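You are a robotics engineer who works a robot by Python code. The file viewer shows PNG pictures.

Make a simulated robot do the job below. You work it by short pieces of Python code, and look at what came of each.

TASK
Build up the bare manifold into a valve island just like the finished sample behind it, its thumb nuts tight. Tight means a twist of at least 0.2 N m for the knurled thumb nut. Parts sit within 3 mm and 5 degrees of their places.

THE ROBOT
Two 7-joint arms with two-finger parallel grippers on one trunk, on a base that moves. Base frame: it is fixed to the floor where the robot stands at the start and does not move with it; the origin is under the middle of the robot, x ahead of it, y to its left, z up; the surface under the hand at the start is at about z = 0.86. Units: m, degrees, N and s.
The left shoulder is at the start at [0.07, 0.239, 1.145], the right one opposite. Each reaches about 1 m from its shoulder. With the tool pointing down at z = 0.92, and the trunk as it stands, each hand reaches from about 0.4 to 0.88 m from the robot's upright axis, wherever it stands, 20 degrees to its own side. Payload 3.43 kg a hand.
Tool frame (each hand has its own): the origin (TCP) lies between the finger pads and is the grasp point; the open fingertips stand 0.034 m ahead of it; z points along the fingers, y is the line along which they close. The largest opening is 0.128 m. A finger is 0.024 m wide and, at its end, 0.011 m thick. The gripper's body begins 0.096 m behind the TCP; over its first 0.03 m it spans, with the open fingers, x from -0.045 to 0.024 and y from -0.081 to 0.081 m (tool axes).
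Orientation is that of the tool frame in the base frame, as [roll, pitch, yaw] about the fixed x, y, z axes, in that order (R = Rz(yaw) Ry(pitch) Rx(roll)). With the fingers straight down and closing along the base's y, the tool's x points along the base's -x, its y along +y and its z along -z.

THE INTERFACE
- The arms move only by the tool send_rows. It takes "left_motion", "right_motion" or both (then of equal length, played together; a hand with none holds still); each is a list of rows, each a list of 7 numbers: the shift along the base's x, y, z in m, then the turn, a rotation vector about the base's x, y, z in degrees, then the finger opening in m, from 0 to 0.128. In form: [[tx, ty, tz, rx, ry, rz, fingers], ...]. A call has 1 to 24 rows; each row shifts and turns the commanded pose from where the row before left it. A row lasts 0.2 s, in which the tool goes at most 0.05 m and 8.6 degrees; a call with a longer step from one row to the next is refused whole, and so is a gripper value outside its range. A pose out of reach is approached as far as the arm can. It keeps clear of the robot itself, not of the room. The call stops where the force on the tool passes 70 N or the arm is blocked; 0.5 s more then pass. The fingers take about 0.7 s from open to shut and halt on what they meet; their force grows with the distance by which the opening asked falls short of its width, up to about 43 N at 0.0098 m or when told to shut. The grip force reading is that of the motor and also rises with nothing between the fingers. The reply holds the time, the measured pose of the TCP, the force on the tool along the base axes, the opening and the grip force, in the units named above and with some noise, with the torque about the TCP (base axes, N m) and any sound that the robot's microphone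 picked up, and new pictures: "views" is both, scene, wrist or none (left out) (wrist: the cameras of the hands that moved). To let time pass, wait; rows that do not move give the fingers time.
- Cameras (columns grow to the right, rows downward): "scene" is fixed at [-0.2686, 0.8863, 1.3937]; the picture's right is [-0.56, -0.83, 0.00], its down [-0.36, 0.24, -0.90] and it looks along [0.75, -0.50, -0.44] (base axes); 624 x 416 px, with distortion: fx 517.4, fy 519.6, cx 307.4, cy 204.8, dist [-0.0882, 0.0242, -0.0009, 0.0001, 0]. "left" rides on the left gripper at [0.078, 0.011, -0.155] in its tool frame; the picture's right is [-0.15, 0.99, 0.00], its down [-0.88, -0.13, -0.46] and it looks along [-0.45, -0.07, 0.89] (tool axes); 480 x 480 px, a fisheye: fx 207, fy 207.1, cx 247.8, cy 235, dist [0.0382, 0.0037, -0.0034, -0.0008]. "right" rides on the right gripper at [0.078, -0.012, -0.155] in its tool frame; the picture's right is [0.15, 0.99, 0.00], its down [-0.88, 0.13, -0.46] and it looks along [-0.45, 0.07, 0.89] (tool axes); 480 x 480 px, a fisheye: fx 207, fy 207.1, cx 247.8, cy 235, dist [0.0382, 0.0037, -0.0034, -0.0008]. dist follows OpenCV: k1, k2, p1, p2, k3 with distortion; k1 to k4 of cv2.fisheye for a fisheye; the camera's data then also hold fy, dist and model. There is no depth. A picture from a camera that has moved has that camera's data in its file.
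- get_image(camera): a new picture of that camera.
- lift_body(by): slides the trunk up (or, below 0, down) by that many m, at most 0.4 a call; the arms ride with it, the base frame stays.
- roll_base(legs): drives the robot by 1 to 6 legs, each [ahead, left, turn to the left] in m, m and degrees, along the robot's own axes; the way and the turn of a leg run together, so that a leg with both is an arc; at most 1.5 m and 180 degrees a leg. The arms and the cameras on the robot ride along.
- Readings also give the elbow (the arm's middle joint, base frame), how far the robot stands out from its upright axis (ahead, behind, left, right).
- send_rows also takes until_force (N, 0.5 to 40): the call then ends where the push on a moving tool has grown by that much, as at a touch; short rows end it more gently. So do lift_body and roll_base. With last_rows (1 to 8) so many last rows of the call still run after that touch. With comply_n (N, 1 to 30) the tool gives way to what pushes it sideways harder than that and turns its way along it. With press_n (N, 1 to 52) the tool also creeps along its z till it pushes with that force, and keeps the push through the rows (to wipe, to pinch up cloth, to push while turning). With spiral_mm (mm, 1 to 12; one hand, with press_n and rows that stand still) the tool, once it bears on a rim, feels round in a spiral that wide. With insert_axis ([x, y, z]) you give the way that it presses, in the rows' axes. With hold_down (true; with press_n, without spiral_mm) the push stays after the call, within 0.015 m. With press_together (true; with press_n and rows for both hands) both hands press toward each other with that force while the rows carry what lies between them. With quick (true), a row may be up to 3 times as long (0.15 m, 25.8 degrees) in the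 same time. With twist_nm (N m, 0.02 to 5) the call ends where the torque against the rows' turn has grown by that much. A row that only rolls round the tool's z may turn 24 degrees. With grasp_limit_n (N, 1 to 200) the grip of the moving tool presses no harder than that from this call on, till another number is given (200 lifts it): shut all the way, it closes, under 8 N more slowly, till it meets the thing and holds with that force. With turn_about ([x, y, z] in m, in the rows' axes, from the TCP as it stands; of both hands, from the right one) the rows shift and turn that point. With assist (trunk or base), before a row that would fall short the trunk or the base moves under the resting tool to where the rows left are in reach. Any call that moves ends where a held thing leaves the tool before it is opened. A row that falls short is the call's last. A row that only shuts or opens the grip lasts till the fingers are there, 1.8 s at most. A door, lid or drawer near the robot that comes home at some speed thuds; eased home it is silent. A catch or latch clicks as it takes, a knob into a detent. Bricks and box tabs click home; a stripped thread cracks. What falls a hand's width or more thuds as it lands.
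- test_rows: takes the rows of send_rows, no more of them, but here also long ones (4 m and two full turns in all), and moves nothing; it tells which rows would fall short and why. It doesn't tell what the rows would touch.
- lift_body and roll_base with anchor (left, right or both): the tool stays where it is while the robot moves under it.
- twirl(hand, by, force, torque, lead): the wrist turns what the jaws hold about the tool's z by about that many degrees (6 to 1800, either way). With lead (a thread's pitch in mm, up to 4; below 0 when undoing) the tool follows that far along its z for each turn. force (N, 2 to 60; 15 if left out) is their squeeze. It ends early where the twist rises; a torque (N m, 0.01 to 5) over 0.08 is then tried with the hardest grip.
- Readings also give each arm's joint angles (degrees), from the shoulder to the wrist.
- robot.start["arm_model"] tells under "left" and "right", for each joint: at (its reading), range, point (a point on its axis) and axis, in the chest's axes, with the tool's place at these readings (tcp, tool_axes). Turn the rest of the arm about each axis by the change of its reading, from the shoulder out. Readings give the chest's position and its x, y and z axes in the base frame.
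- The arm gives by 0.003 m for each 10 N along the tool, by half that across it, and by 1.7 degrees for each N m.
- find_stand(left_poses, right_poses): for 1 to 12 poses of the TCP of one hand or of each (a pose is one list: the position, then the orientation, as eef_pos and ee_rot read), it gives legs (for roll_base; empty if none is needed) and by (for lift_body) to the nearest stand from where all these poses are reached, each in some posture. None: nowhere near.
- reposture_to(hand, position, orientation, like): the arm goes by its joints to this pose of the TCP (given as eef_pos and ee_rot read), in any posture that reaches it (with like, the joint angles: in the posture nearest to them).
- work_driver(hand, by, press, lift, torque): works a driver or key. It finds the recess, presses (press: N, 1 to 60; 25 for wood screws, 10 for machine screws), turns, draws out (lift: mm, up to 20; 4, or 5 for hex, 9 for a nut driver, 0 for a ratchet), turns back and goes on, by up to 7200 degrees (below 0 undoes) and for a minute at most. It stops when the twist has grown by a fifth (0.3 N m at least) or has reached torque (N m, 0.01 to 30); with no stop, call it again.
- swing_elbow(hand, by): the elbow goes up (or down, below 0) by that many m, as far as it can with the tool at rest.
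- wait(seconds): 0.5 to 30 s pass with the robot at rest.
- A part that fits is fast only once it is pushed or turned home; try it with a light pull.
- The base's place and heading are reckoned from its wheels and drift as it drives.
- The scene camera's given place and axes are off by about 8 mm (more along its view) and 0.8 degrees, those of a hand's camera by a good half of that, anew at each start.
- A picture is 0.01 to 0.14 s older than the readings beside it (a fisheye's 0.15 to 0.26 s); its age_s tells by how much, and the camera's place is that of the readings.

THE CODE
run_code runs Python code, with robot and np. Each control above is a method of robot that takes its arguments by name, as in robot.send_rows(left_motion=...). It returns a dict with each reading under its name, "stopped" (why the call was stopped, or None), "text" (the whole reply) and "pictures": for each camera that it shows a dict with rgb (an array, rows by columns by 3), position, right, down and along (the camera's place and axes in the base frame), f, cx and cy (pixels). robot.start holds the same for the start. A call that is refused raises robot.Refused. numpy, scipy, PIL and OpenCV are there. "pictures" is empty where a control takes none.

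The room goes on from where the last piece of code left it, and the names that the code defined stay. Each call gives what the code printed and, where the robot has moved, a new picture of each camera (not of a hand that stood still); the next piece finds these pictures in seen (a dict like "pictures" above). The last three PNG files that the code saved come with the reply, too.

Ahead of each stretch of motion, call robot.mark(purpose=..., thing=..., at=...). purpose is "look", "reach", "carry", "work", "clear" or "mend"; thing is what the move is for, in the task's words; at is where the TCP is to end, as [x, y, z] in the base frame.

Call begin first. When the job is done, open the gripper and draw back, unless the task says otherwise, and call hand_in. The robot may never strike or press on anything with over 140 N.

Request:
begin()

```text
The code runs in /workdir/runs/start0.
t: 0.0
left_eef_pos: [0.3276, 0.4651, 1.2287]
left_ee_rot: [-179.9, -0.1, -180.0]
left_wrist_force: [0.7, -0.2, -0.4]
left_ft_torque: [0.01, -0.01, 0.02]
left_opening: 0.1282
left_grasp_force: 0.0
left_joint angles: [13.0, 114.5, 23.9, 116.2, -49.7, 109.2, -144.2]
left_elbow: [0.0531, 0.6219, 1.3352]
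right_eef_pos: [0.7179, 0.0051, 1.1661]
right_ee_rot: [-179.9, -0.1, 179.9]
right_wrist_force: [0.2, 0.1, -0.3]
right_ft_torque: [-0.01, 0.01, 0.04]
right_opening: 0.1278
right_grasp_force: 0.0
right_joint angles: [109.1, 0.0, -81.5, 44.1, -82.3, 109.3, -133.1]
right_elbow: [0.4719, -0.2054, 1.2906]
trunk travel left (down, up): [-0.625, 0.315]
robot x, y, heading: [0.0008, -0.0028, 0.1]
stands out: [0.774, 0.299, 0.713, 0.299]
chest position: [0.0043, 0.002, 1.1453]
chest axes: [[1.0, 0.0, -0.0034], [0.0, 1.0, -0.002], [0.0034, 0.002, 1.0]]
at 0 s; pictures: scene, right, left
```

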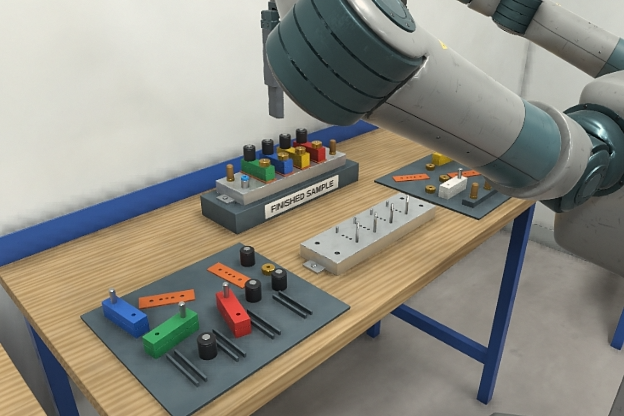

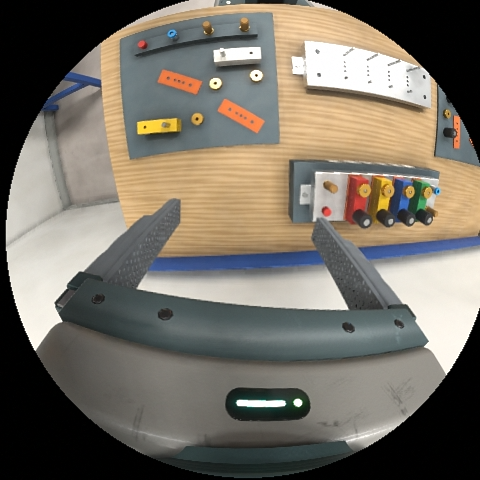

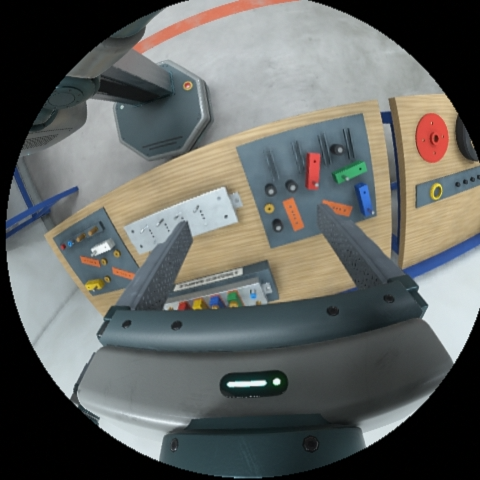

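```python
import cv2, pickle, os
from PIL import Image
print(os.getcwd())
S=robot.start
print(S.keys())
for k,p in S['pictures'].items():
    print(k,{a:(b if a!='rgb' else b.shape) for a,b in p.items()})
print(S['arm_model'])
def crop(p,x0,y0,x1,y1,s,name):
    im=p['rgb'] if isinstance(p,dict) else p
    c=im[y0:y1,x0:x1]
    c=cv2.resize(c,None,fx=s,fy=s,interpolation=cv2.INTER_CUBIC)
    Image.fromarray(c).save(name)
P0=S['pictures']
crop(P0['scene'],190,110,380,240,6,'a.png')
crop(P0['scene'],360,130,530,230,6,'b.png')
crop(P0['scene'],70,230,360,416,4,'c.png')
```

```text
/workdir/runs/start0
dict_keys(['stopped', 'text', 't', 'left_eef_pos', 'left_ee_rot', 'left_wrist_force', 'left_ft_torque', 'left_opening', 'left_grasp_force', 'left_joint angles', 'left_elbow', 'right_eef_pos', 'right_ee_rot', 'right_wrist_force', 'right_ft_torque', 'right_opening', 'right_grasp_force', 'right_joint angles', 'right_elbow', 'trunk travel left (down, up)', 'robot x, y, heading', 'stands out', 'chest position', 'chest axes', 'pictures', 'arm_model'])
scene {'position': array([-0.2686,  0.8863,  1.3937]), 'right': array([-0.5556, -0.8315,  0.    ]), 'down': array([-0.3649,  0.2439, -0.8985]), 'along': array([ 0.7471, -0.4992, -0.4389]), 'f': 517.4, 'cx': 307.4, 'cy': 204.8, 'fy': 519.6, 'dist': array([-0.0882,  0.0242, -0.0009,  0.0001,  0.    ]), 'model': 'radial', 'age_s': 0.064, 'rgb': (416, 624, 3)}
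right {'position': array([ 0.6405, -0.0061,  1.3221]), 'right': array([-0.1482,  0.989 , -0.0014]), 'down': array([0.8801, 0.1326, 0.456 ]), 'along': array([ 0.4512,  0.0664, -0.89  ]), 'f': 207.0, 'cx': 247.8, 'cy': 235.0, 'fy': 207.1, 'dist': array([ 0.0382,  0.0037, -0.0034, -0.0008]), 'model': 'fisheye', 'age_s': 0.169, 'rgb': (480, 480, 3)}
left {'position': array([0.2499, 0.4766, 1.3841]), 'right': array([ 0.1466,  0.9892, -0.0017]), 'down': array([ 0.8805, -0.1297,  0.4559]), 'along': array([ 0.4507, -0.0683, -0.89  ]), 'f': 207.0, 'cx': 247.8, 'cy': 235.0, 'fy': 207.1, 'dist': array([ 0.0382,  0.0037, -0.0034, -0.0008]), 'model': 'fisheye', 'age_s': 0.233, 'rgb': (480, 480, 3)}
{'left': {'at': [13.02, 114.48, 23.95, 116.16, -49.72, 109.18, -144.24], 'range': [[-66.0, 170.0], [-23.0, 147.0], [-147.0, 147.0], [2.0, 144.0], [-164.0, 164.0], [-115.0, 115.0], [-172.0, 172.0]], 'point': [[0.0662, 0.161, 0.0009], [0.0662, 0.2371, 0.0011], [0.054, 0.354, 0.0531], [0.0518, 0.6211, 0.1932], [0.143, 0.5858, 0.249], [0.318, 0.4592, 0.3248], [0.3183, 0.4594, 0.2698]], 'axis': [[0.0, -1.0, -0.002], [0.9735, -0.0005, 0.2286], [0.0948, -0.9093, -0.4053], [0.5853, 0.3802, -0.7161], [-0.7645, 0.5529, -0.3314], [0.5844, 0.8115, 0.0057], [-0.0057, -0.0029, 1.0]], 'slides': [False, False, False, False, False, False, False], 'tcp': [0.3194, 0.4599, 0.0888], 'tool_axes': [[-1.0, 0.0, -0.0057], [0.0, 1.0, 0.0029], [0.0057, 0.0029, -1.0]]}, 'right': {'at': [109.12, -0.04, -81.48, 44.1, -82.29, 109.28, -133.1], 'range': [[-66.0, 170.0], [-23.0, 147.0], [-147.0, 147.0], [2.0, 144.0], [-164.0, 164.0], [-115.0, 115.0], [-172.0, 172.0]], 'point': [[0.0662, -0.1656, 0.0003], [0.0662, -0.2417, 0.0001], [0.1875, -0.2417, 0.0426], [0.4688, -0.2094, 0.1464], [0.5607, -0.1585, 0.1867], [0.7079, -0.001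, 0.2636], [0.7083, -0.0008, 0.2086]], 'axis': [[0.0, -1.0, -0.002], [0.3306, 0.0019, -0.9438], [0.9438, 0.0001, 0.3306], [-0.3269, -0.15, 0.9331], [0.6432, 0.6881, 0.3359], [-0.73, 0.6834, -0.0021], [0.0057, 0.0031, -1.0]], 'slides': [False, False, False, False, False, False, False], 'tcp': [0.7093, -0.0003, 0.0276], 'tool_axes': [[-1.0, 0.0002, -0.0057], [0.0002, 1.0, 0.0031], [0.0057, 0.0031, -1.0]]}}
at 0 s; pictures: a.png, b.png, c.png
```

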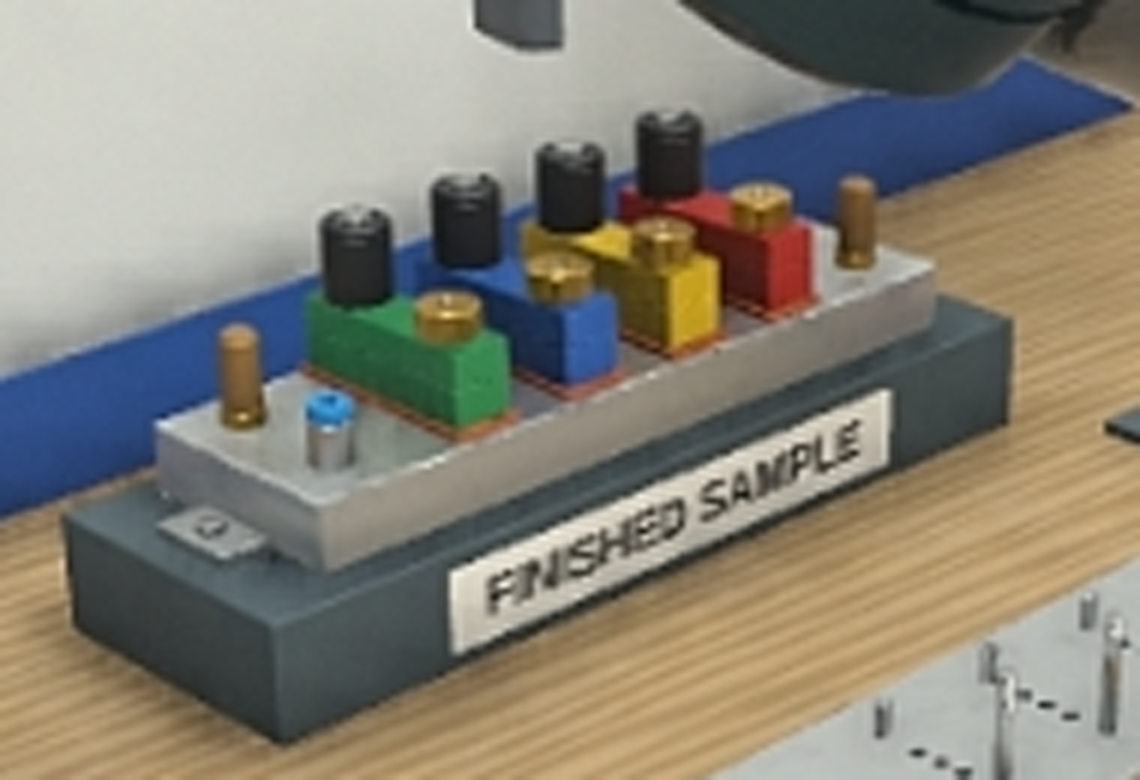

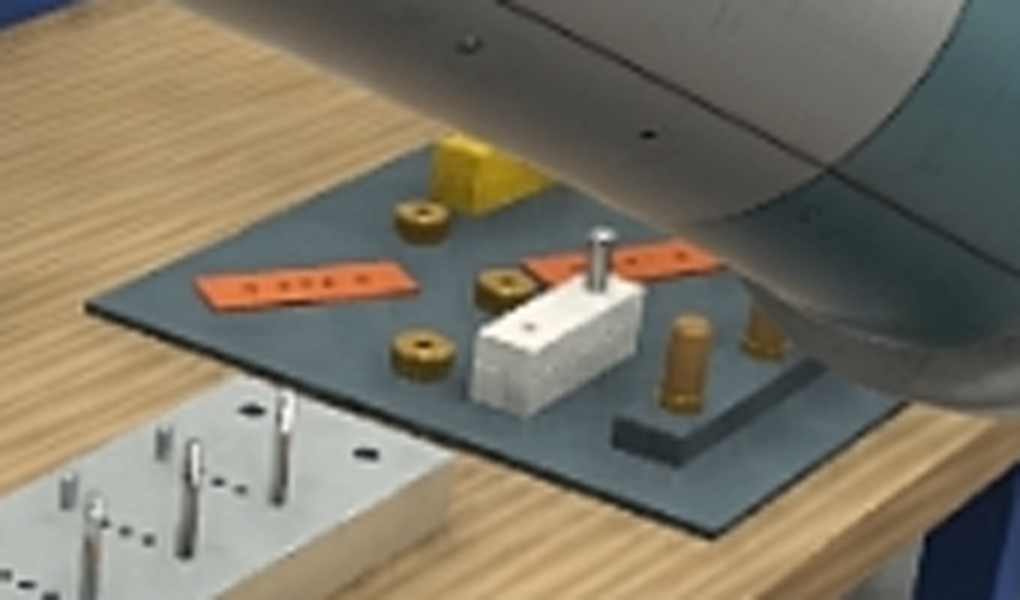

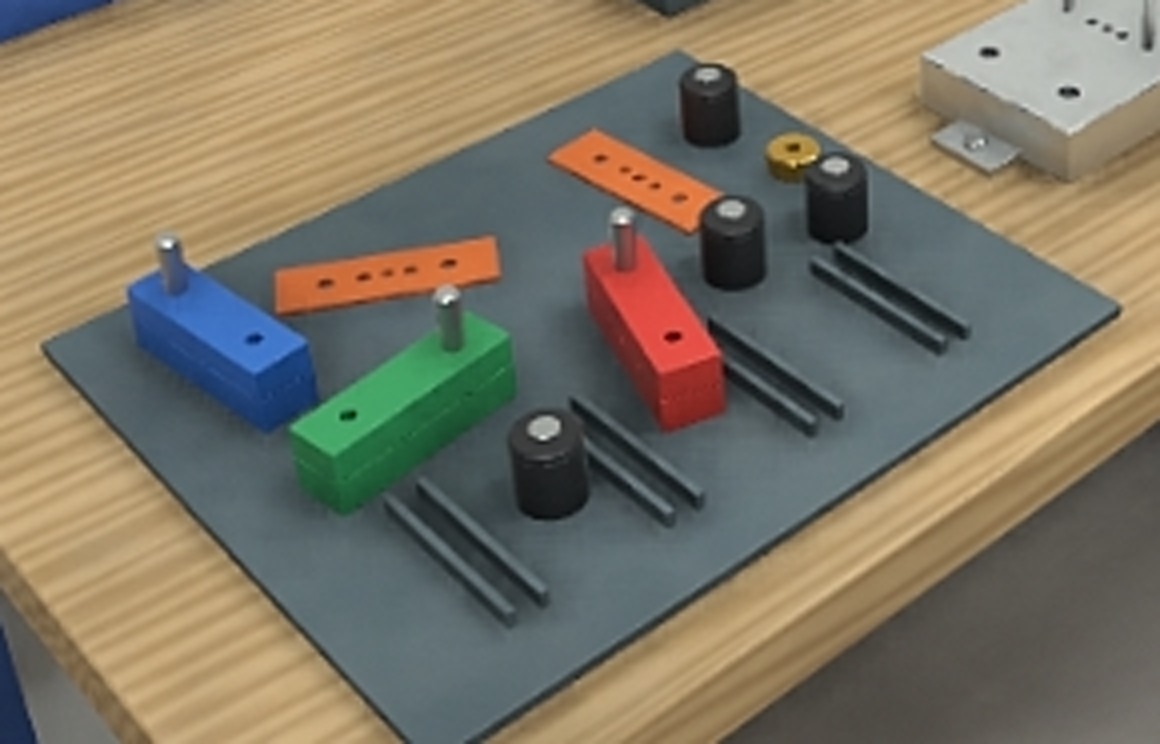

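```python
crop(P0['right'],110,0,290,170,6,'a.png')
crop(P0['right'],280,20,480,240,5,'b.png')
crop(P0['left'],110,90,400,320,4,'c.png')
```

```text
at 0 s; pictures: a.png, b.png, c.png
```

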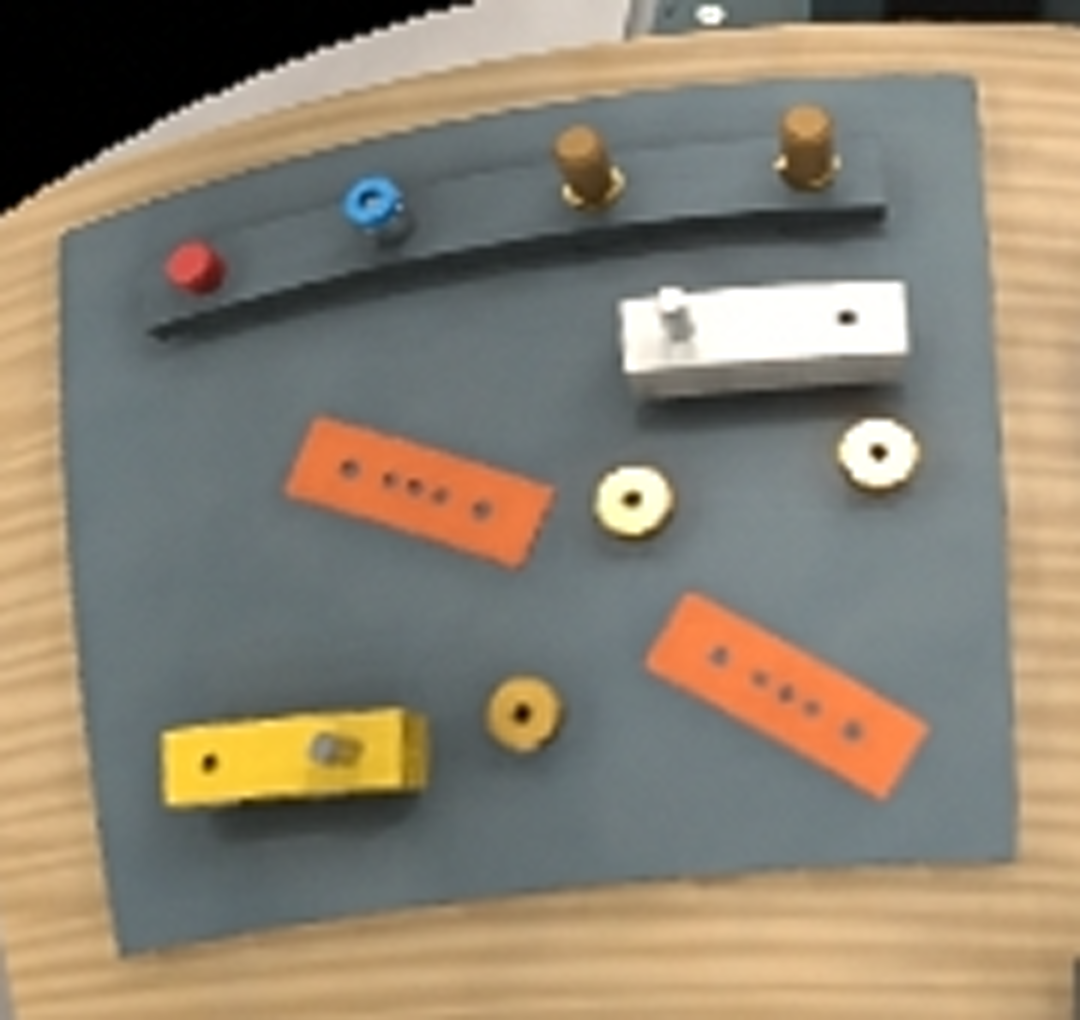

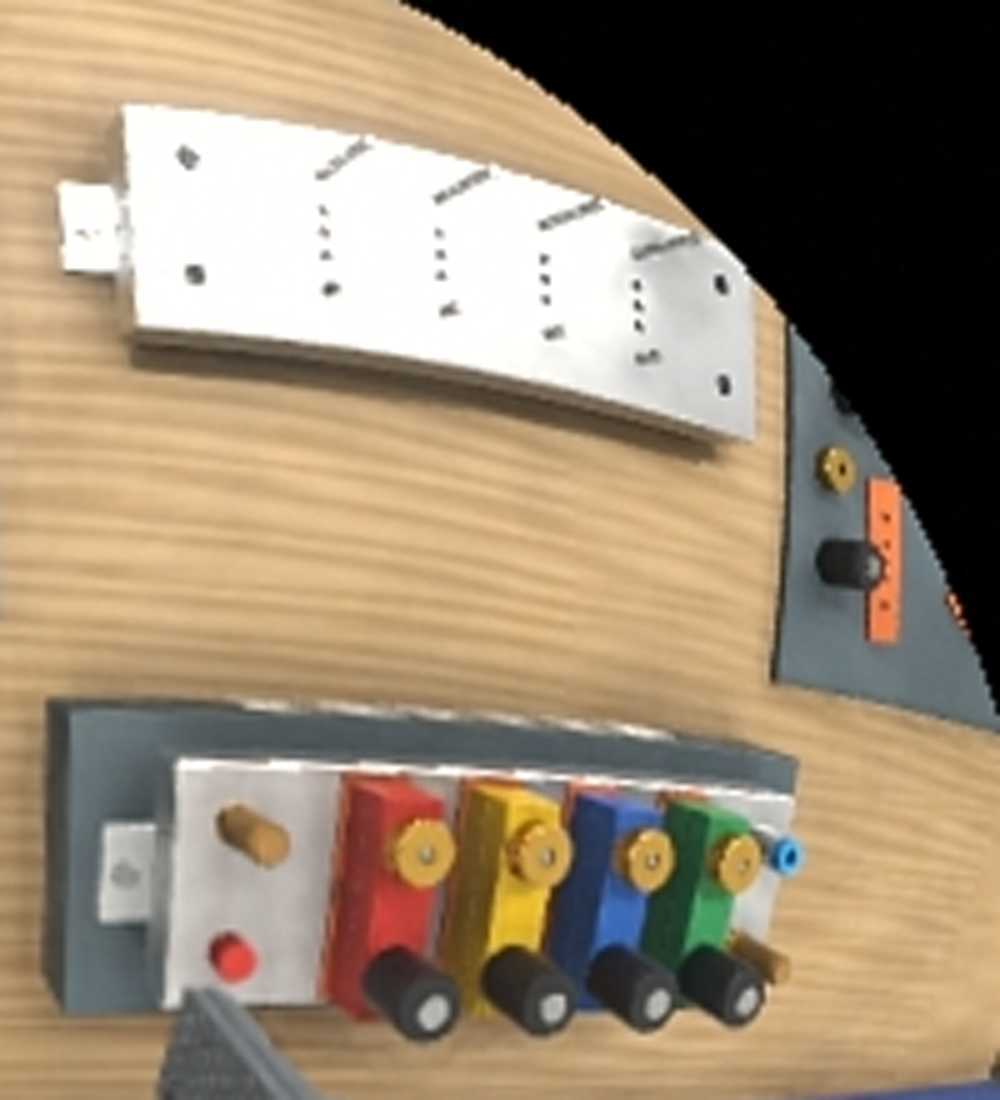

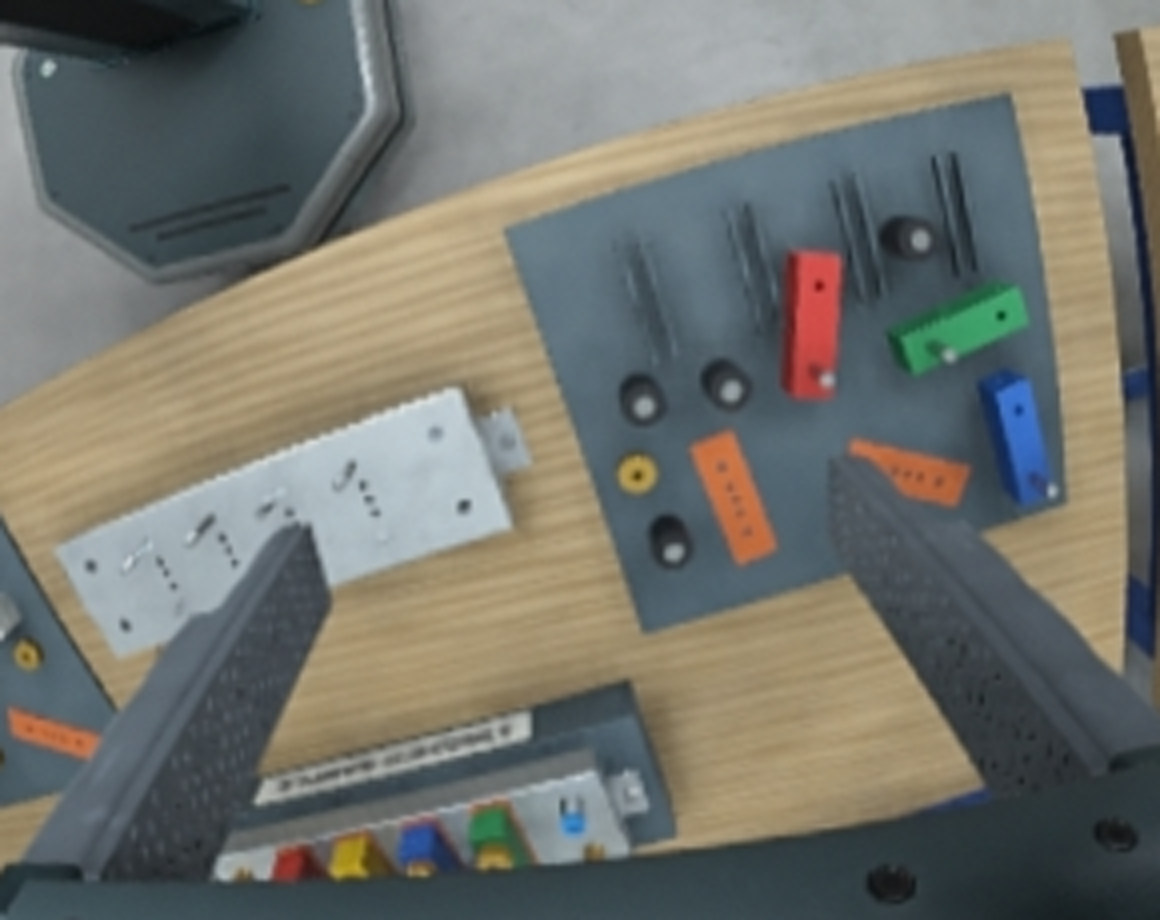

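```python
from scipy.spatial.transform import Rotation as Rot
from scipy.optimize import least_squares
def camR(p): 
    R=np.array([p['right'],p['down'],p['along']],float)
    u,s,vt=np.linalg.svd(R); return u@vt
def proj(p,X):
    X=np.asarray(X,float); sh=X.shape[:-1]
    Xc=(X.reshape(-1,3)-p['position'])@camR(p).T
    d=p['dist']
    if p['model']=='fisheye':
        r=np.hypot(Xc[:,0],Xc[:,1])+1e-12; th=np.arctan2(r,Xc[:,2])
        td=th*(1+d[0]*th**2+d[1]*th**4+d[2]*th**6+d[3]*th**8)
        u=p['f']*td*Xc[:,0]/r+p['cx']; v=p['fy']*td*Xc[:,1]/r+p['cy']
    else:
        x=Xc[:,0]/Xc[:,2]; y=Xc[:,1]/Xc[:,2]; r2=x*x+y*y
        k=1+d[0]*r2+d[1]*r2**2+d[4]*r2**3
        u=p['f']*(x*k+2*d[2]*x*y+d[3]*(r2+2*x*x))+p['cx']; v=p['fy']*(y*k+d[2]*(r2+2*y*y)+2*d[3]*x*y)+p['cy']
    return np.stack([u,v],-1).reshape(*sh,2)
def ray(p,uv):
    u,v=uv; x=(u-p['cx'])/p['f']; y=(v-p['cy'])/p['fy']; d=p['dist']
    if p['model']=='fisheye':
        td=np.hypot(x,y)+1e-12; th=td
        for i in range(20): th=td/(1+d[0]*th**2+d[1]*th**4+d[2]*th**6+d[3]*th**8)
        c=np.array([np.sin(th)*x/td,np.sin(th)*y/td,np.cos(th)])
    else:
        K=np.array([[p['f'],0,p['cx']],[0,p['fy'],p['cy']],[0,0,1]])
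        q=cv2.undistortPoints(np.array([[[u,v]]],float),K,np.array(d))[0,0]; c=np.array([q[0],q[1],1]); c/=np.linalg.norm(c)
    return camR(p).T@c
def onz(p,uv,z):
    r=ray(p,uv); return p['position']+r*(z-p['position'][2])/r[2]
def tri(obs):
    A=np.zeros((3,3));b=np.zeros(3)
    for p,uv in obs:
        r=ray(p,uv);M=np.eye(3)-np.outer(r,r);A+=M;b+=M@p['position']
    X=np.linalg.solve(A,b)
    return X,[np.round(proj(p,X)-uv,1) for p,uv in obs]
def ortho(p,x0,x1,y0,y1,z,res=0.0005,name=None,grid=0.05):
    # up = +x, left=+y
    xs=np.arange(x1,x0,-res); ys=np.arange(y1,y0,-res)
    Xg,Yg=np.meshgrid(xs,ys,indexing='ij')
    uv=proj(p,np.stack([Xg,Yg,np.full_like(Xg,z)],-1)).astype(np.float32)
    im=cv2.remap(p['rgb'],uv[...,0],uv[...,1],cv2.INTER_CUBIC)
    if grid:
        im=im.copy()
        for gx in np.arange(np.ceil(x0/grid)*grid,x1,grid):
            r=int(round((x1-gx)/res)); im[min(r,len(im)-1),::4]=(0,255,255); cv2.putText(im,'%.3f'%gx,(2,r-2),0,0.4,(255,255,0),1)
        for gy in np.arange(np.ceil(y0/grid)*grid,y1,grid):
            c=int(round((y1-gy)/res)); im[::4,min(c,im.shape[1]-1)]=(0,255,255); cv2.putText(im,'%.3f'%gy,(c+2,12),0,0.4,(255,255,0),1)
    if name: Image.fromarray(im).save(name)
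    return im
def cp(x0,y0,s,u,v): return np.array([x0+(u+0.5)/s-0.5,y0+(v+0.5)/s-0.5])
np.set_printoptions(precision=4,suppress=True)
sc,rc,lc=P0['scene'],P0['right'],P0['left']
# manifold holes
print('hole left-far',tri([(sc,cp(70,230,4,989,51)),(rc,cp(280,20,5,724,385)),(lc,cp(110,90,4,463,506))]))
print('hole left-near',tri([(sc,cp(70,230,4,1069,92)),(rc,cp(280,20,5,721,285)),(lc,cp(110,90,4,435,433))]))
print('hole right-far',tri([(sc,cp(360,130,6,252,410)),(rc,cp(280,20,5,195,274)),(lc,cp(110,90,4,125,625))]))
print('hole right-near',tri([(sc,cp(360,130,6,366,454)),(rc,cp(280,20,5,188,157)),(lc,cp(110,90,4,90,566))]))
print('nut L',tri([(sc,cp(70,230,4,793,147)),(rc,cp(280,20,5,841,469)),(lc,cp(110,90,4,637,475))]))
print('mat L corner',tri([(sc,cp(70,230,4,679,50)),(rc,cp(280,20,5,778,680)),(lc,cp(110,90,4,643,632))]))
print('mat R corner',tri([(sc,cp(360,130,6,86,304)),(rc,cp(110,0,6,1016,858))]))
print('mat R corner2',tri([(sc,cp(360,130,6,712,532)),(rc,cp(110,0,6,974,76))]))
ortho(rc,0.25,0.85,-0.25,0.45,0.862,0.0007,'a.png')
ortho(lc,0.15,0.85,-0.1,0.85,0.862,0.0008,'b.png')
ortho(sc,0.15,0.85,-0.25,0.85,0.862,0.001,'c.png')
```

```text
hole left-far (array([0.4336, 0.3903, 0.894 ]), [array([2.1, 0. ]), array([0.9, 2.2]), array([-0.1, -0.9])])
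hole left-near (array([0.383 , 0.3808, 0.8932]), [array([2. , 0.1]), array([1.1, 2.4]), array([-0.7, -1. ])])
hole right-far (array([0.489 , 0.116 , 0.8929]), [array([2.6, 0.5]), array([1.9, 2.4]), array([-0.3,  0.3])])
hole right-near (array([0.4381, 0.1058, 0.8927]), [array([2.9, 0.4]), array([2. , 2.5]), array([-0.3,  0.4])])
nut L (array([0.431 , 0.5022, 0.882 ]), [array([ 1.4, -0.4]), array([0.7, 2.2]), array([-0.5, -1.7])])
mat L corner (array([0.5564, 0.4971, 0.8711]), [array([ 1.2, -0.6]), array([0.1, 1.2]), array([ 0.4, -1.1])])
mat R corner (array([0.6466, 0.0639, 0.8676]), [array([1.8, 0.3]), array([1.3, 1.8])])
mat R corner2 (array([0.3562, 0.0048, 0.8696]), [array([ 3. , -0.9]), array([1.8, 2.5])])
at 0 s; pictures: a.png, b.png, c.png
```

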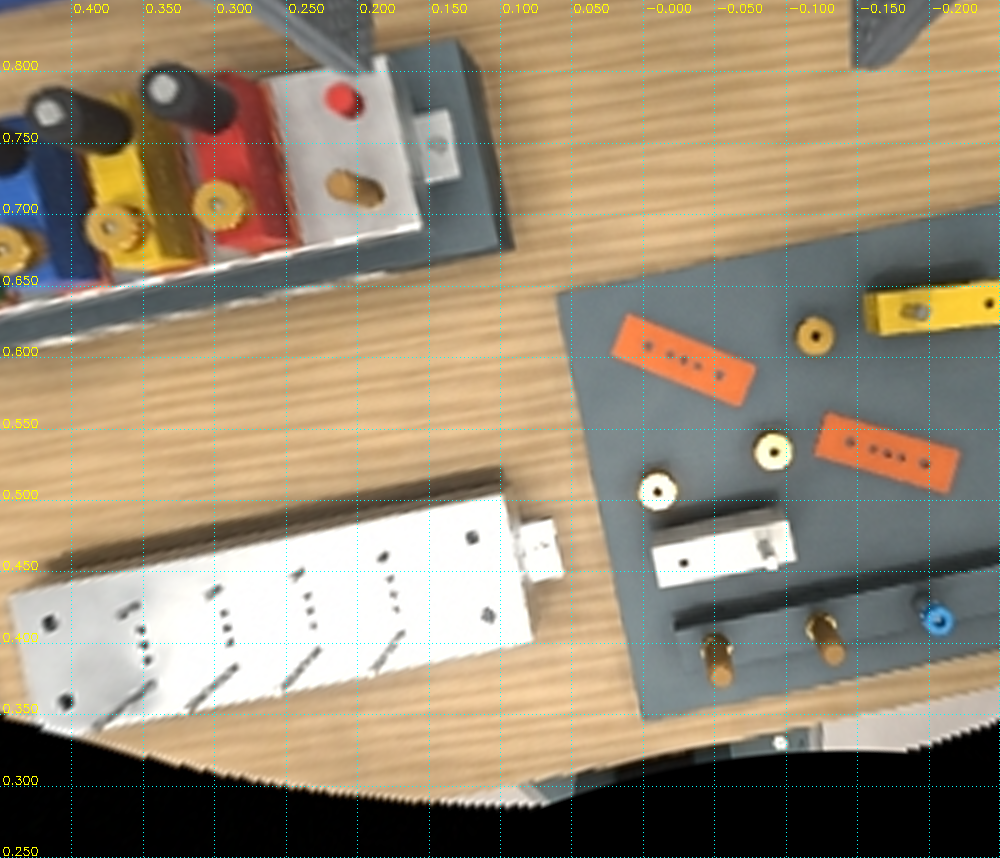

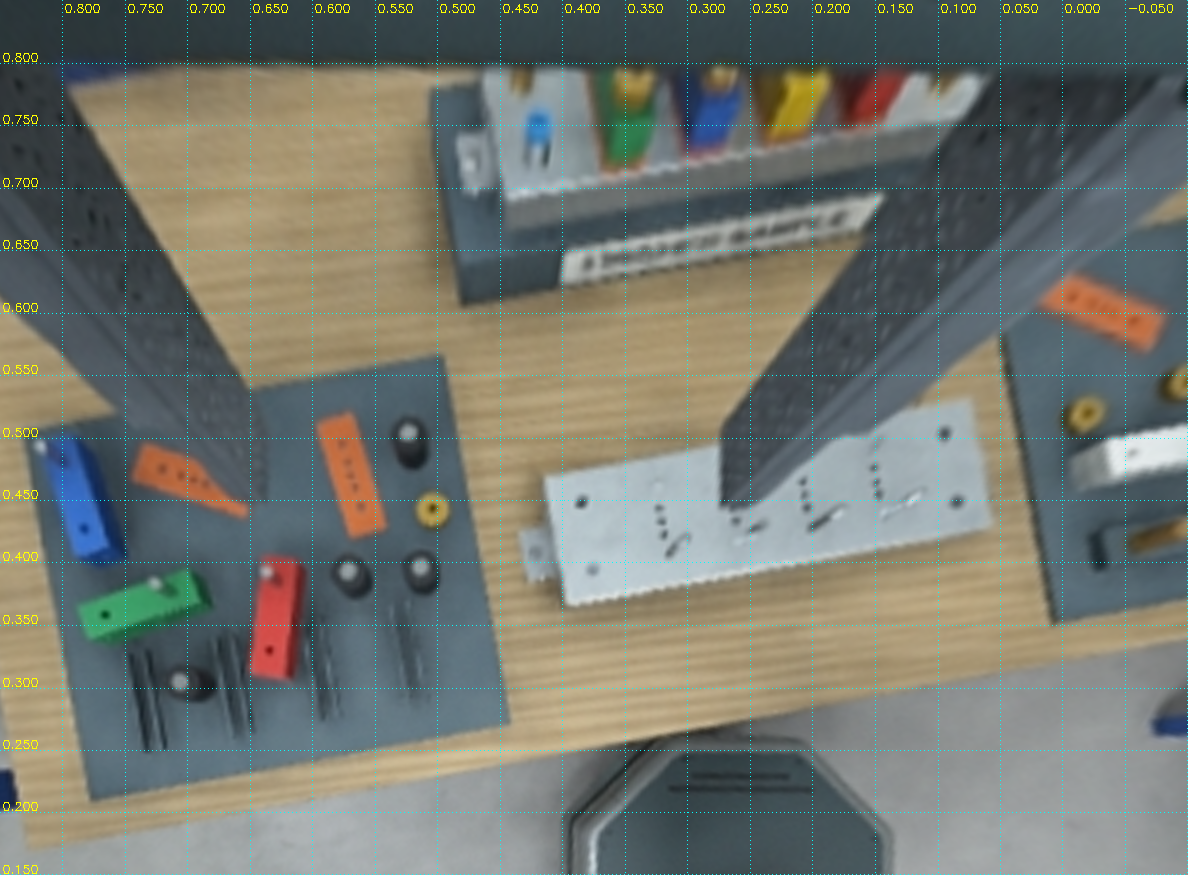

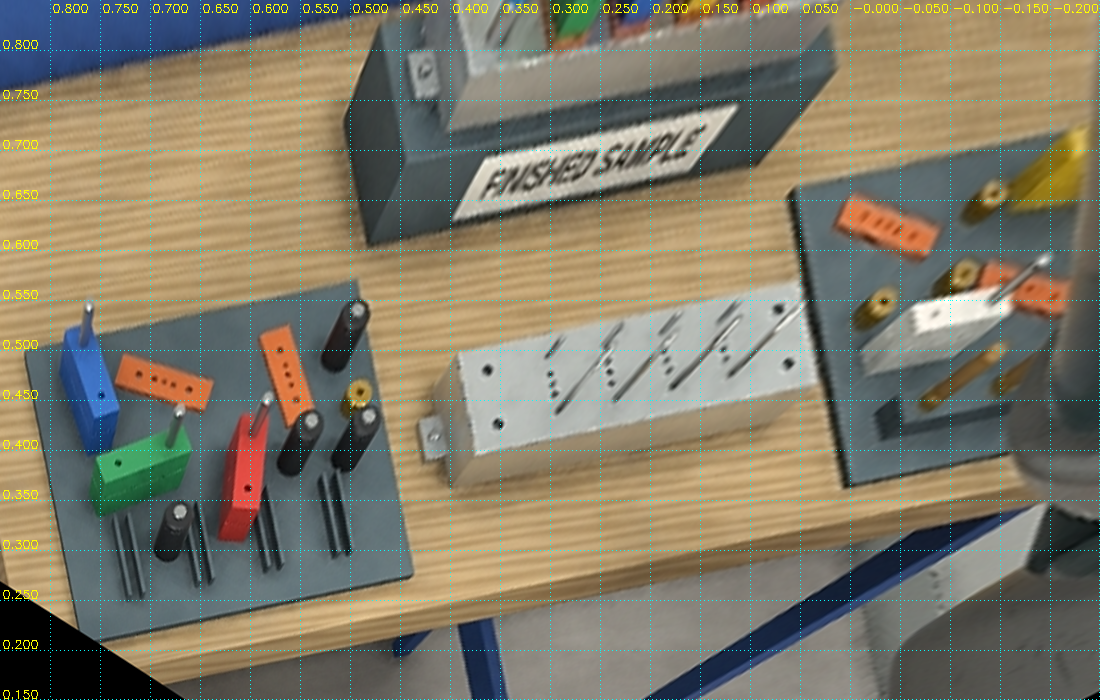

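```python
import time
t0=time.time()
rs=[robot.get_image(camera='right') for i in range(6)]
print(time.time()-t0)
print(rs[0].keys()); print(rs[0]['text'])
for r in rs:
    p=r['pictures']['right']; print(r.get('t'),r.get('right_eef_pos'),r.get('right_ee_rot'),p['position'],p['right'],p['along'])
ims=np.array([r['pictures']['right']['rgb'] for r in rs]).astype(float)
print(ims.std(0)[50:250,150:400].mean(), ims.mean((1,2,3)))
print([m for m in dir(robot) if not m.startswith('_')])
def rpy(yaw): return [180,0,(180+yaw+180)%360-180]
def T(hand,pos,yaw):
    p=np.array(S[hand+'_eef_pos'])
    r=robot.test_rows(**{hand+'_motion':[list(np.array(pos)-p)+[0,0,yaw,0.05]]})
    print(hand,pos,yaw,r['text'])
T('right',[0.5975,-0.028,0.90],70)
T('right',[0.5975,-0.028,0.90],-110)
T('right',[0.533,-0.17,0.90],74)
T('right',[0.533,-0.17,0.90],-106)
T('right',[0.45,0.17,0.93],11)
T('right',[0.383,0.381,0.93],11)
T('right',[0.383,0.381,0.93],60)
T('left',[0.47,0.57,0.90],15)
T('left',[0.45,0.17,0.93],11)
T('left',[0.465,0.70,0.90],73)
T('left',[0.465,0.70,0.90],-107)
```

```text
2.272207498550415
dict_keys(['stopped', 'text', 'taken', 'pictures'])
taken
None None None [ 0.6405 -0.0061  1.3221] [-0.1482  0.989  -0.0014] [ 0.4512  0.0664 -0.89  ]
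None None None [ 0.6405 -0.0061  1.3221] [-0.1482  0.989  -0.0014] [ 0.4512  0.0664 -0.89  ]
None None None [ 0.6405 -0.0061  1.3221] [-0.1482  0.989  -0.0014] [ 0.4512  0.0664 -0.89  ]
None None None [ 0.6405 -0.0061  1.3221] [-0.1482  0.989  -0.0014] [ 0.4512  0.0664 -0.89  ]
None None None [ 0.6405 -0.0061  1.3221] [-0.1482  0.989  -0.0014] [ 0.4512  0.0664 -0.89  ]
None None None [ 0.6405 -0.0061  1.3221] [-0.1482  0.989  -0.0014] [ 0.4512  0.0664 -0.89  ]
6.527032489924876 [104.9746 108.8656 107.0141 113.1959 120.1485 114.6601]
['Refused', 'start']
right [0.5975, -0.028, 0.9] 70 every row is in reach
right [0.5975, -0.028, 0.9] -110 every row is in reach
right [0.533, -0.17, 0.9] 74 right hand would fall short: row 1 (row 1: joint 7 at its end (1 is at the shoulder); short by 0.03 m and 6.0 degrees; another posture of the arm reaches the last pose; with assist the robot looks for a place from which the rows are in reach)
right [0.533, -0.17, 0.9] -106 every row is in reach
right [0.45, 0.17, 0.93] 11 every row is in reach
right [0.383, 0.381, 0.93] 11 right hand would fall short: row 1 (row 1: joint 2 at its end (1 is at the shoulder); short by 0.117 m and 3.0 degrees; no clear posture reaches the last pose from here; it does with the base 0.0 m ahead and 0.1 to the left; it does with the tool turned by [29.0, 6.0, 0.0] degrees about the base axes; with assist the robot looks for a place from which the rows are in reach)
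right [0.383, 0.381, 0.93] 60 right hand would fall short: row 1 (row 1: joint 2 at its end (1 is at the shoulder); short by 0.117 m and 13.0 degrees; no clear posture reaches the last pose from here; it does with the base 0.0 m ahead and 0.1 to the left; it does with the tool turned by [29.0, 8.0, 0.0] degrees about the base axes; with assist the robot looks for a place from which the rows are in reach)
left [0.47, 0.57, 0.9] 15 every row is in reach
left [0.45, 0.17, 0.93] 11 every row is in reach
left [0.465, 0.7, 0.9] 73 every row is in reach
left [0.465, 0.7, 0.9] -107 left hand would fall short: row 1 (row 1: joint 6, 7 at its end (1 is at the shoulder); short by 0.323 m and 81.0 degrees; another posture of the arm reaches the last pose; with assist the robot looks for a place from which the rows are in reach)
at 0 s; pictures: scene
```

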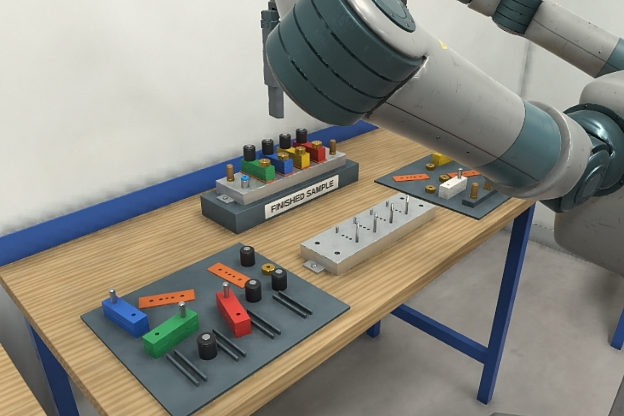

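```python
def rel(stand,pos,yaw):
    bx,by,h=stand; c,s=np.cos(np.radians(h)),np.sin(np.radians(h))
    dx,dy=pos[0]-bx,pos[1]-by
    return np.array([c*dx+s*dy,-s*dx+c*dy,pos[2]]),yaw-h
def TS(hand,stand,seq):
    p=np.array(S[hand+'_eef_pos']);y=0;rows=[]
    for pos,yaw in seq:
        q,w=rel(stand,pos,yaw); rows.append(list(q-p)+[0,0,w-y,0.05]); p=q;y=w
    return robot.test_rows(**{hand+'_motion':rows})['text'][:260]
tests={'g2':('right',[([0.533,-0.17,0.90],74),([0.445,0.22,0.93],11)]),
 'yel':('right',[([0.635,-0.195,0.91],96),([0.445,0.22,0.99],11)]),
 'yelb':('right',[([0.635,-0.195,0.91],-84),([0.445,0.22,0.99],-169)]),
 'fit':('right',[([0.41,-0.125,0.92],11),([0.383,0.381,1.03],11),([0.383,0.381,0.93],11)]),
 'green':('left',[([0.37,0.73,0.91],-68),([0.42,0.33,0.99],11)]),
 'greenb':('left',[([0.37,0.73,0.91],112),([0.42,0.33,0.99],191)]),
 'red':('left',[([0.36,0.625,0.91],-5),([0.45,0.17,1.03],11),([0.45,0.17,0.93],11)])}
for st in [(-0.03,0.154,11.4),(-0.08,0.145,11.4),(-0.05,0.19,0),(-0.04,0.19,11.4)]:
    print(st)
    for k,(h,seq) in tests.items(): print('  ',k,TS(h,st,seq))
```

```text
(-0.03, 0.154, 11.4)
   g2 right hand would fall short: row 1, 2 (row 1: joint 7 at its end (1 is at the shoulder); short by 0.127 m and 14.0 degrees; another posture of the arm reaches the last pose; with assist the robot looks for a place from which the rows are in reach)
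   yel right hand would fall short: row 1, 2 (row 1: joint 7 at its end (1 is at the shoulder); short by 0.264 m and 40.0 degrees; another posture of the arm reaches the last pose; with assist the robot looks for a place from which the rows are in reach)
   yelb every row is in reach
   fit every row is in reach
   green left hand would fall short: row 1, 2 (row 1: joint 7 at its end (1 is at the shoulder); short by 0.215 m and 47.0 degrees; another posture of the arm reaches the last pose; with assist the robot looks for a place from which the rows are in reach)
   greenb left hand would fall short: row 2 (row 2: joint 1, 2 at its end (1 is at the shoulder); short by 0.041 m and 8.0 degrees; another posture of the arm reaches the last pose; with assist the robot looks for a place from which the rows are in reach)
   red left hand would fall short: row 2, 3 (row 2: joint 1, 2 at its end (1 is at the shoulder); short by 0.207 m and 7.0 degrees; another posture of the arm reaches the last pose; with assist the robot looks for a place from which the rows are in reach)
(-0.08, 0.145, 11.4)
   g2 right hand would fall short: row 1, 2 (row 1: joint 7 at its end (1 is at the shoulder); short by 0.147 m and 17.0 degrees; another posture of the arm reaches the last pose; with assist the robot looks for a place from which the rows are in reach)
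   yel right hand would fall short: row 1, 2 (row 1: joint 7 at its end (1 is at the shoulder); short by 0.281 m and 43.0 degrees; another posture of the arm reaches the last pose; with assist the robot looks for a place from which the rows are in reach)
   yelb every row is in reach
   fit every row is in reach
   green left hand would fall short: row 1, 2 (row 1: joint 1, 7 at its end (1 is at the shoulder); short by 0.224 m and 45.0 degrees; another posture of the arm reaches the last pose; with assist the robot looks for a place from which the rows are in reach)
   greenb left hand would fall short: row 2 (row 2: joint 1, 2 at its end (1 is at the shoulder); short by 0.056 m and 11.0 degrees; another posture of the arm reaches the last pose; with assist the robot looks for a place from which the rows are in reach)
   red left hand would fall short: row 2, 3 (row 2: joint 1, 2 at its end (1 is at the shoulder); short by 0.223 m and 7.0 degrees; another posture of the arm reaches the last pose; with assist the robot looks for a place from which the rows are in reach)
(-0.05, 0.19, 0)
   g2 right hand would fall short: row 1, 2 (row 1: joint 7 at its end (1 is at the shoulder); short by 0.162 m and 25.0 degrees; another posture of the arm reaches the last pose; with assist the robot looks for a place from which the rows are in reach)
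   yel right hand would fall short: row 1, 2 (row 1: joint 7 at its end (1 is at the shoulder); short by 0.263 m and 54.0 degrees; another posture of the arm reaches the last pose; with assist the robot looks for a place from which the rows are in reach)
   yelb every row is in reach
   fit every row is in reach
   green left hand would fall short: row 1, 2 (row 1: joint 7 at its end (1 is at the shoulder); short by 0.187 m and 37.0 degrees; another posture of the arm reaches the last pose; with assist the robot looks for a place from which the rows are in reach)
   greenb every row is in reach
   red left hand would fall short: row 2, 3 (row 2: joint 1, 2 at its end (1 is at the shoulder); short by 0.144 m and 5.0 degrees; another posture of the arm reaches the last pose; with assist the robot looks for a place from which the rows are in reach)
(-0.04, 0.19, 11.4)
   g2 right hand would fall short: row 1, 2 (row 1: joint 7 at its end (1 is at the shoulder); short by 0.157 m and 17.0 degrees; another posture of the arm reaches the last pose; with assist the robot looks for a place from which the rows are in reach)
   yel right hand would fall short: row 1, 2 (row 1: joint 7 at its end (1 is at the shoulder); short by 0.29 m and 41.0 degrees; another posture of the arm reaches the last pose; with assist the robot looks for a place from which the rows are in reach)
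   yelb every row is in reach
   fit every row is in reach
   green left hand would fall short: row 1, 2 (row 1: joint 1, 7 at its end (1 is at the shoulder); short by 0.192 m and 42.0 degrees; another posture of the arm reaches the last pose; with assist the robot looks for a place from which the rows are in reach)
   greenb left hand would fall short: row 2 (row 2: joint 1, 2 at its end (1 is at the shoulder); short by 0.081 m and 15.0 degrees; another posture of the arm reaches the last pose; with assist the robot looks for a place from which the rows are in reach)
   red left hand would fall short: row 2, 3 (row 2: joint 1, 2 at its end (1 is at the shoulder); short by 0.251 m and 8.0 degrees; another posture of the arm reaches the last pose; with assist the robot looks for a place from which the rows are in reach)
at 0 s; pictures: scene
```

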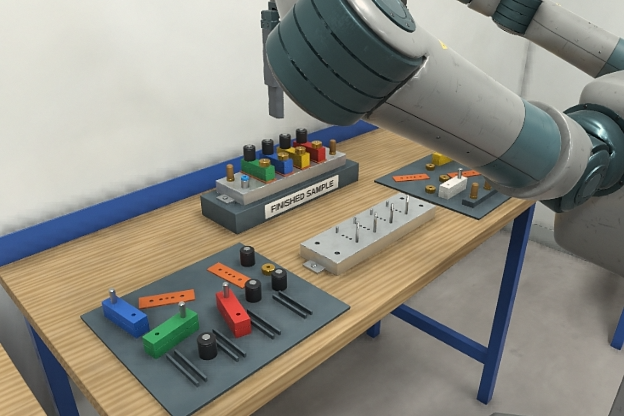

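```python
AM=S['arm_model']
def rodr(a,t):
    a=a/np.linalg.norm(a);K=np.array([[0,-a[2],a[1]],[a[2],0,-a[0]],[-a[1],a[0],0]]);return np.eye(3)+np.sin(t)*K+(1-np.cos(t))*K@K
def fk(hand,q,full=False):
    m=AM[hand];R=np.eye(3);t=np.zeros(3);pts=[];axs=[]
    for i in range(7):
        a=np.array(m['axis'][i]);p=np.array(m['point'][i])
        pts.append(R@p+t);axs.append(R@a)
        Ri=rodr(a,np.radians(q[i]-m['at'][i])); t=t+R@(p-Ri@p); R=R@Ri
    P=R@np.array(m['tcp'])+t; Rt=R@np.array(m['tool_axes']).T
    return (P,Rt,np.array(pts),np.array(axs)) if full else (P,Rt)
def Rdown(yaw): return Rot.from_euler('z',yaw,degrees=True).as_matrix()@np.diag([-1.,1,-1])
def ik(hand,P,Rt,q0,it=80,center=0.15):
    rg=np.array(AM[hand]['range']);q=np.array(q0,float)
    for k in range(it):
        p,R,pts,axs=fk(hand,q,True)
        E=Rt@R.T; e=np.r_[P-p,0.3*Rot.from_matrix(E).as_rotvec()]
        J=np.vstack([np.cross(axs,p-pts).T,0.3*axs.T])
        Ji=J.T@np.linalg.inv(J@J.T+1e-4*np.eye(6))
        g=np.exp(-(q-rg[:,0])/10)-np.exp(-(rg[:,1]-q)/10)
        dq=Ji@e+((np.eye(7)-Ji@J)@g*center if k<it-10 else 0)
        dq*=min(1,0.3/ (np.abs(dq).max()+1e-9))
        q=np.clip(q+np.degrees(dq),rg[:,0],rg[:,1])
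    return q,np.linalg.norm(e),np.minimum(q-rg[:,0],rg[:,1]-q)
qs={'left':np.array(S['left_joint angles']),'right':np.array(S['right_joint angles'])}
seeds={'left':[[60,30,-40,80,-40,60,0],[60,30,-40,80,140,-60,0],[80,10,-70,60,-60,60,-120],[80,10,-70,60,-60,60,120]],'right':[[80,10,-70,60,-60,60,-120],[80,10,-70,60,-60,60,0],[80,10,-70,60,-60,60,120],[80,10,-70,60,110,-60,0]]}
def best(hand,stand,cz,pos,yaw):
    q,w=rel(stand,pos,yaw); P=q-np.array([0.0043,0.002,cz])
    out=[]
    for s in seeds[hand]+[qs[hand]]:
        qq,e,m=ik(hand,P,Rdown(w),s)
        if e<1e-3: out.append((round(m.min()),tuple(int(v) for v in qq)))
    return sorted(set(out),reverse=True)
for cz in (1.145,1.28):
  print(cz)
  for k,(h,seq) in tests.items():
    for pos,yaw in seq: print('  ',k,pos,yaw,best(h,(0,0,0),cz,pos,yaw)[:3])
```

```text
1.145
   g2 [0.533, -0.17, 0.9] 74 [(28, (96, 39, -99, 115, 91, -82, 2))]
   g2 [0.445, 0.22, 0.93] 11 [(10, (99, -12, -96, 89, -80, 81, -90)), (10, (98, -12, -96, 89, 99, -82, 89)), (10, (97, -12, -94, 89, -82, 83, -89))]
   yel [0.635, -0.195, 0.91] 96 [(30, (102, 34, -109, 95, -80, 77, 142)), (30, (95, 36, -98, 95, 93, -84, -36)), (29, (99, 35, -104, 95, -83, 80, 142))]
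   yel [0.445, 0.22, 0.99] 11 [(11, (106, -12, -94, 88, 106, -82, 87)), (11, (105, -12, -93, 88, -74, 84, -91)), (11, (105, -12, -93, 88, -74, 83, -91))]
   yelb [0.635, -0.195, 0.91] -84 [(36, (101, 35, -107, 95, -81, 78, -37)), (31, (96, 35, -99, 95, -85, 83, -37)), (31, (95, 36, -99, 95, -85, 84, -37))]
   yelb [0.445, 0.22, 0.99] -169 [(11, (105, -12, -93, 88, -74, 83, 88)), (11, (105, -12, -94, 88, -73, 83, 88)), (11, (104, -12, -93, 88, 104, -84, -91))]
   fit [0.41, -0.125, 0.92] 11 [(8, (101, 34, -101, 135, -86, 79, -91)), (8, (101, 34, -102, 135, 93, -79, 88)), (8, (98, 35, -97, 135, -87, 83, -90))]
   fit [0.383, 0.381, 1.03] 11 []
   fit [0.383, 0.381, 0.93] 11 []
   green [0.37, 0.73, 0.91] -68 [(38, (13, 109, -38, 93, -70, 66, 102)), (36, (43, 101, -54, 93, 97, -79, -73)), (27, (79, 98, -82, 93, -88, 87, 106))]
   green [0.42, 0.33, 0.99] 11 [(10, (110, 67, -99, 133, -77, 91, -103)), (10, (104, 67, -92, 133, 101, -94, 77)), (10, (98, 67, -85, 133, -78, 96, -102))]
   greenb [0.37, 0.73, 0.91] 112 [(38, (35, 102, -49, 93, -80, 77, -74)), (38, (13, 109, -38, 93, 108, -66, 102)), (36, (43, 101, -54, 93, -82, 79, -73))]
   greenb [0.42, 0.33, 0.99] 191 [(10, (112, 67, -101, 133, -77, 90, 76)), (10, (106, 67, -94, 133, -77, 93, 77)), (10, (104, 67, -92, 133, -78, 94, 77))]
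   red [0.36, 0.625, 0.91] -5 [(31, (50, 102, -59, 113, 94, -79, 7))]
   red [0.45, 0.17, 1.03] 11 [(16, (115, 41, -99, 127, -70, 84, -85)), (16, (113, 42, -97, 127, 108, -86, 95)), (16, (109, 42, -92, 127, -71, 89, -83))]
   red [0.45, 0.17, 0.93] 11 [(13, (103, 41, -102, 130, -84, 80, -81)), (13, (99, 42, -98, 130, 94, -83, 98)), (13, (94, 42, -92, 130, -86, 88, -80))]
1.28
   g2 [0.533, -0.17, 0.9] 74 [(32, (80, 38, -101, 111, 76, -77, 1)), (2, (49, 33, -57, 111, -119, 107, 170))]
   g2 [0.445, 0.22, 0.93] 11 [(10, (81, -12, -99, 86, 81, -82, 89)), (10, (81, -12, -99, 86, -97, 81, -90)), (10, (80, -12, -98, 86, -99, 83, -90))]
   yel [0.635, -0.195, 0.91] 96 [(36, (80, 34, -96, 92, 81, -78, -37)), (29, (87, 33, -107, 92, -92, 71, 143)), (29, (84, 34, -103, 92, -95, 74, 142))]
   yel [0.445, 0.22, 0.99] 11 [(10, (89, -12, -97, 88, 89, -82, 90)), (10, (89, -12, -98, 88, -89, 81, -89)), (10, (88, -12, -96, 88, -91, 83, -89))]
   yelb [0.635, -0.195, 0.91] -84 [(40, (87, 33, -107, 92, -92, 71, -36)), (37, (81, 34, -97, 92, -97, 77, -37)), (33, (77, 35, -92, 92, -100, 81, -38))]
   yelb [0.445, 0.22, 0.99] -169 [(10, (90, -12, -99, 88, -89, 80, 90)), (10, (89, -12, -98, 88, -90, 82, 90)), (10, (88, -12, -97, 88, -91, 83, 90))]
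   fit [0.41, -0.125, 0.92] 11 [(12, (84, 33, -107, 132, 72, -78, 89)), (12, (84, 33, -107, 132, -107, 77, -90)), (12, (80, 34, -103, 132, -107, 81, -91))]
   fit [0.383, 0.381, 1.03] 11 []
   fit [0.383, 0.381, 0.93] 11 []
   green [0.37, 0.73, 0.91] -68 [(51, (29, 95, -58, 90, 95, -61, -73)), (49, (69, 94, -93, 89, -88, 66, 106)), (43, (-13, 103, -29, 89, -71, 48, 103))]
   green [0.42, 0.33, 0.99] 11 [(9, (89, 68, -100, 134, -97, 82, -101)), (9, (78, 68, -87, 134, 81, -87, 77)), (9, (66, 67, -72, 134, -99, 93, -103))]
   greenb [0.37, 0.73, 0.91] 112 [(51, (46, 95, -73, 90, -85, 63, -73)), (51, (32, 95, -60, 90, -84, 61, -73)), (51, (29, 95, -58, 90, -84, 61, -73))]
   greenb [0.42, 0.33, 0.99] 191 [(9, (84, 68, -94, 134, -97, 84, 77)), (9, (82, 68, -92, 134, -98, 85, 77)), (9, (78, 68, -87, 134, -98, 87, 77))]
   red [0.36, 0.625, 0.91] -5 [(35, (36, 97, -65, 109, 86, -61, 9)), (2, (18, 98, -49, 109, -92, 57, -170)), (1, (61, 96, -86, 109, -95, 65, -170))]
   red [0.45, 0.17, 1.03] 11 [(13, (98, 41, -103, 130, -90, 79, -80)), (13, (94, 42, -98, 130, 89, -83, 99)), (13, (89, 42, -92, 130, -91, 88, -80))]
   red [0.45, 0.17, 0.93] 11 [(16, (86, 40, -107, 128, -104, 76, -79)), (16, (80, 41, -99, 128, 74, -81, 98)), (16, (73, 42, -90, 128, -106, 88, -82))]
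at 0 s; pictures: none, as the robot has not moved
```

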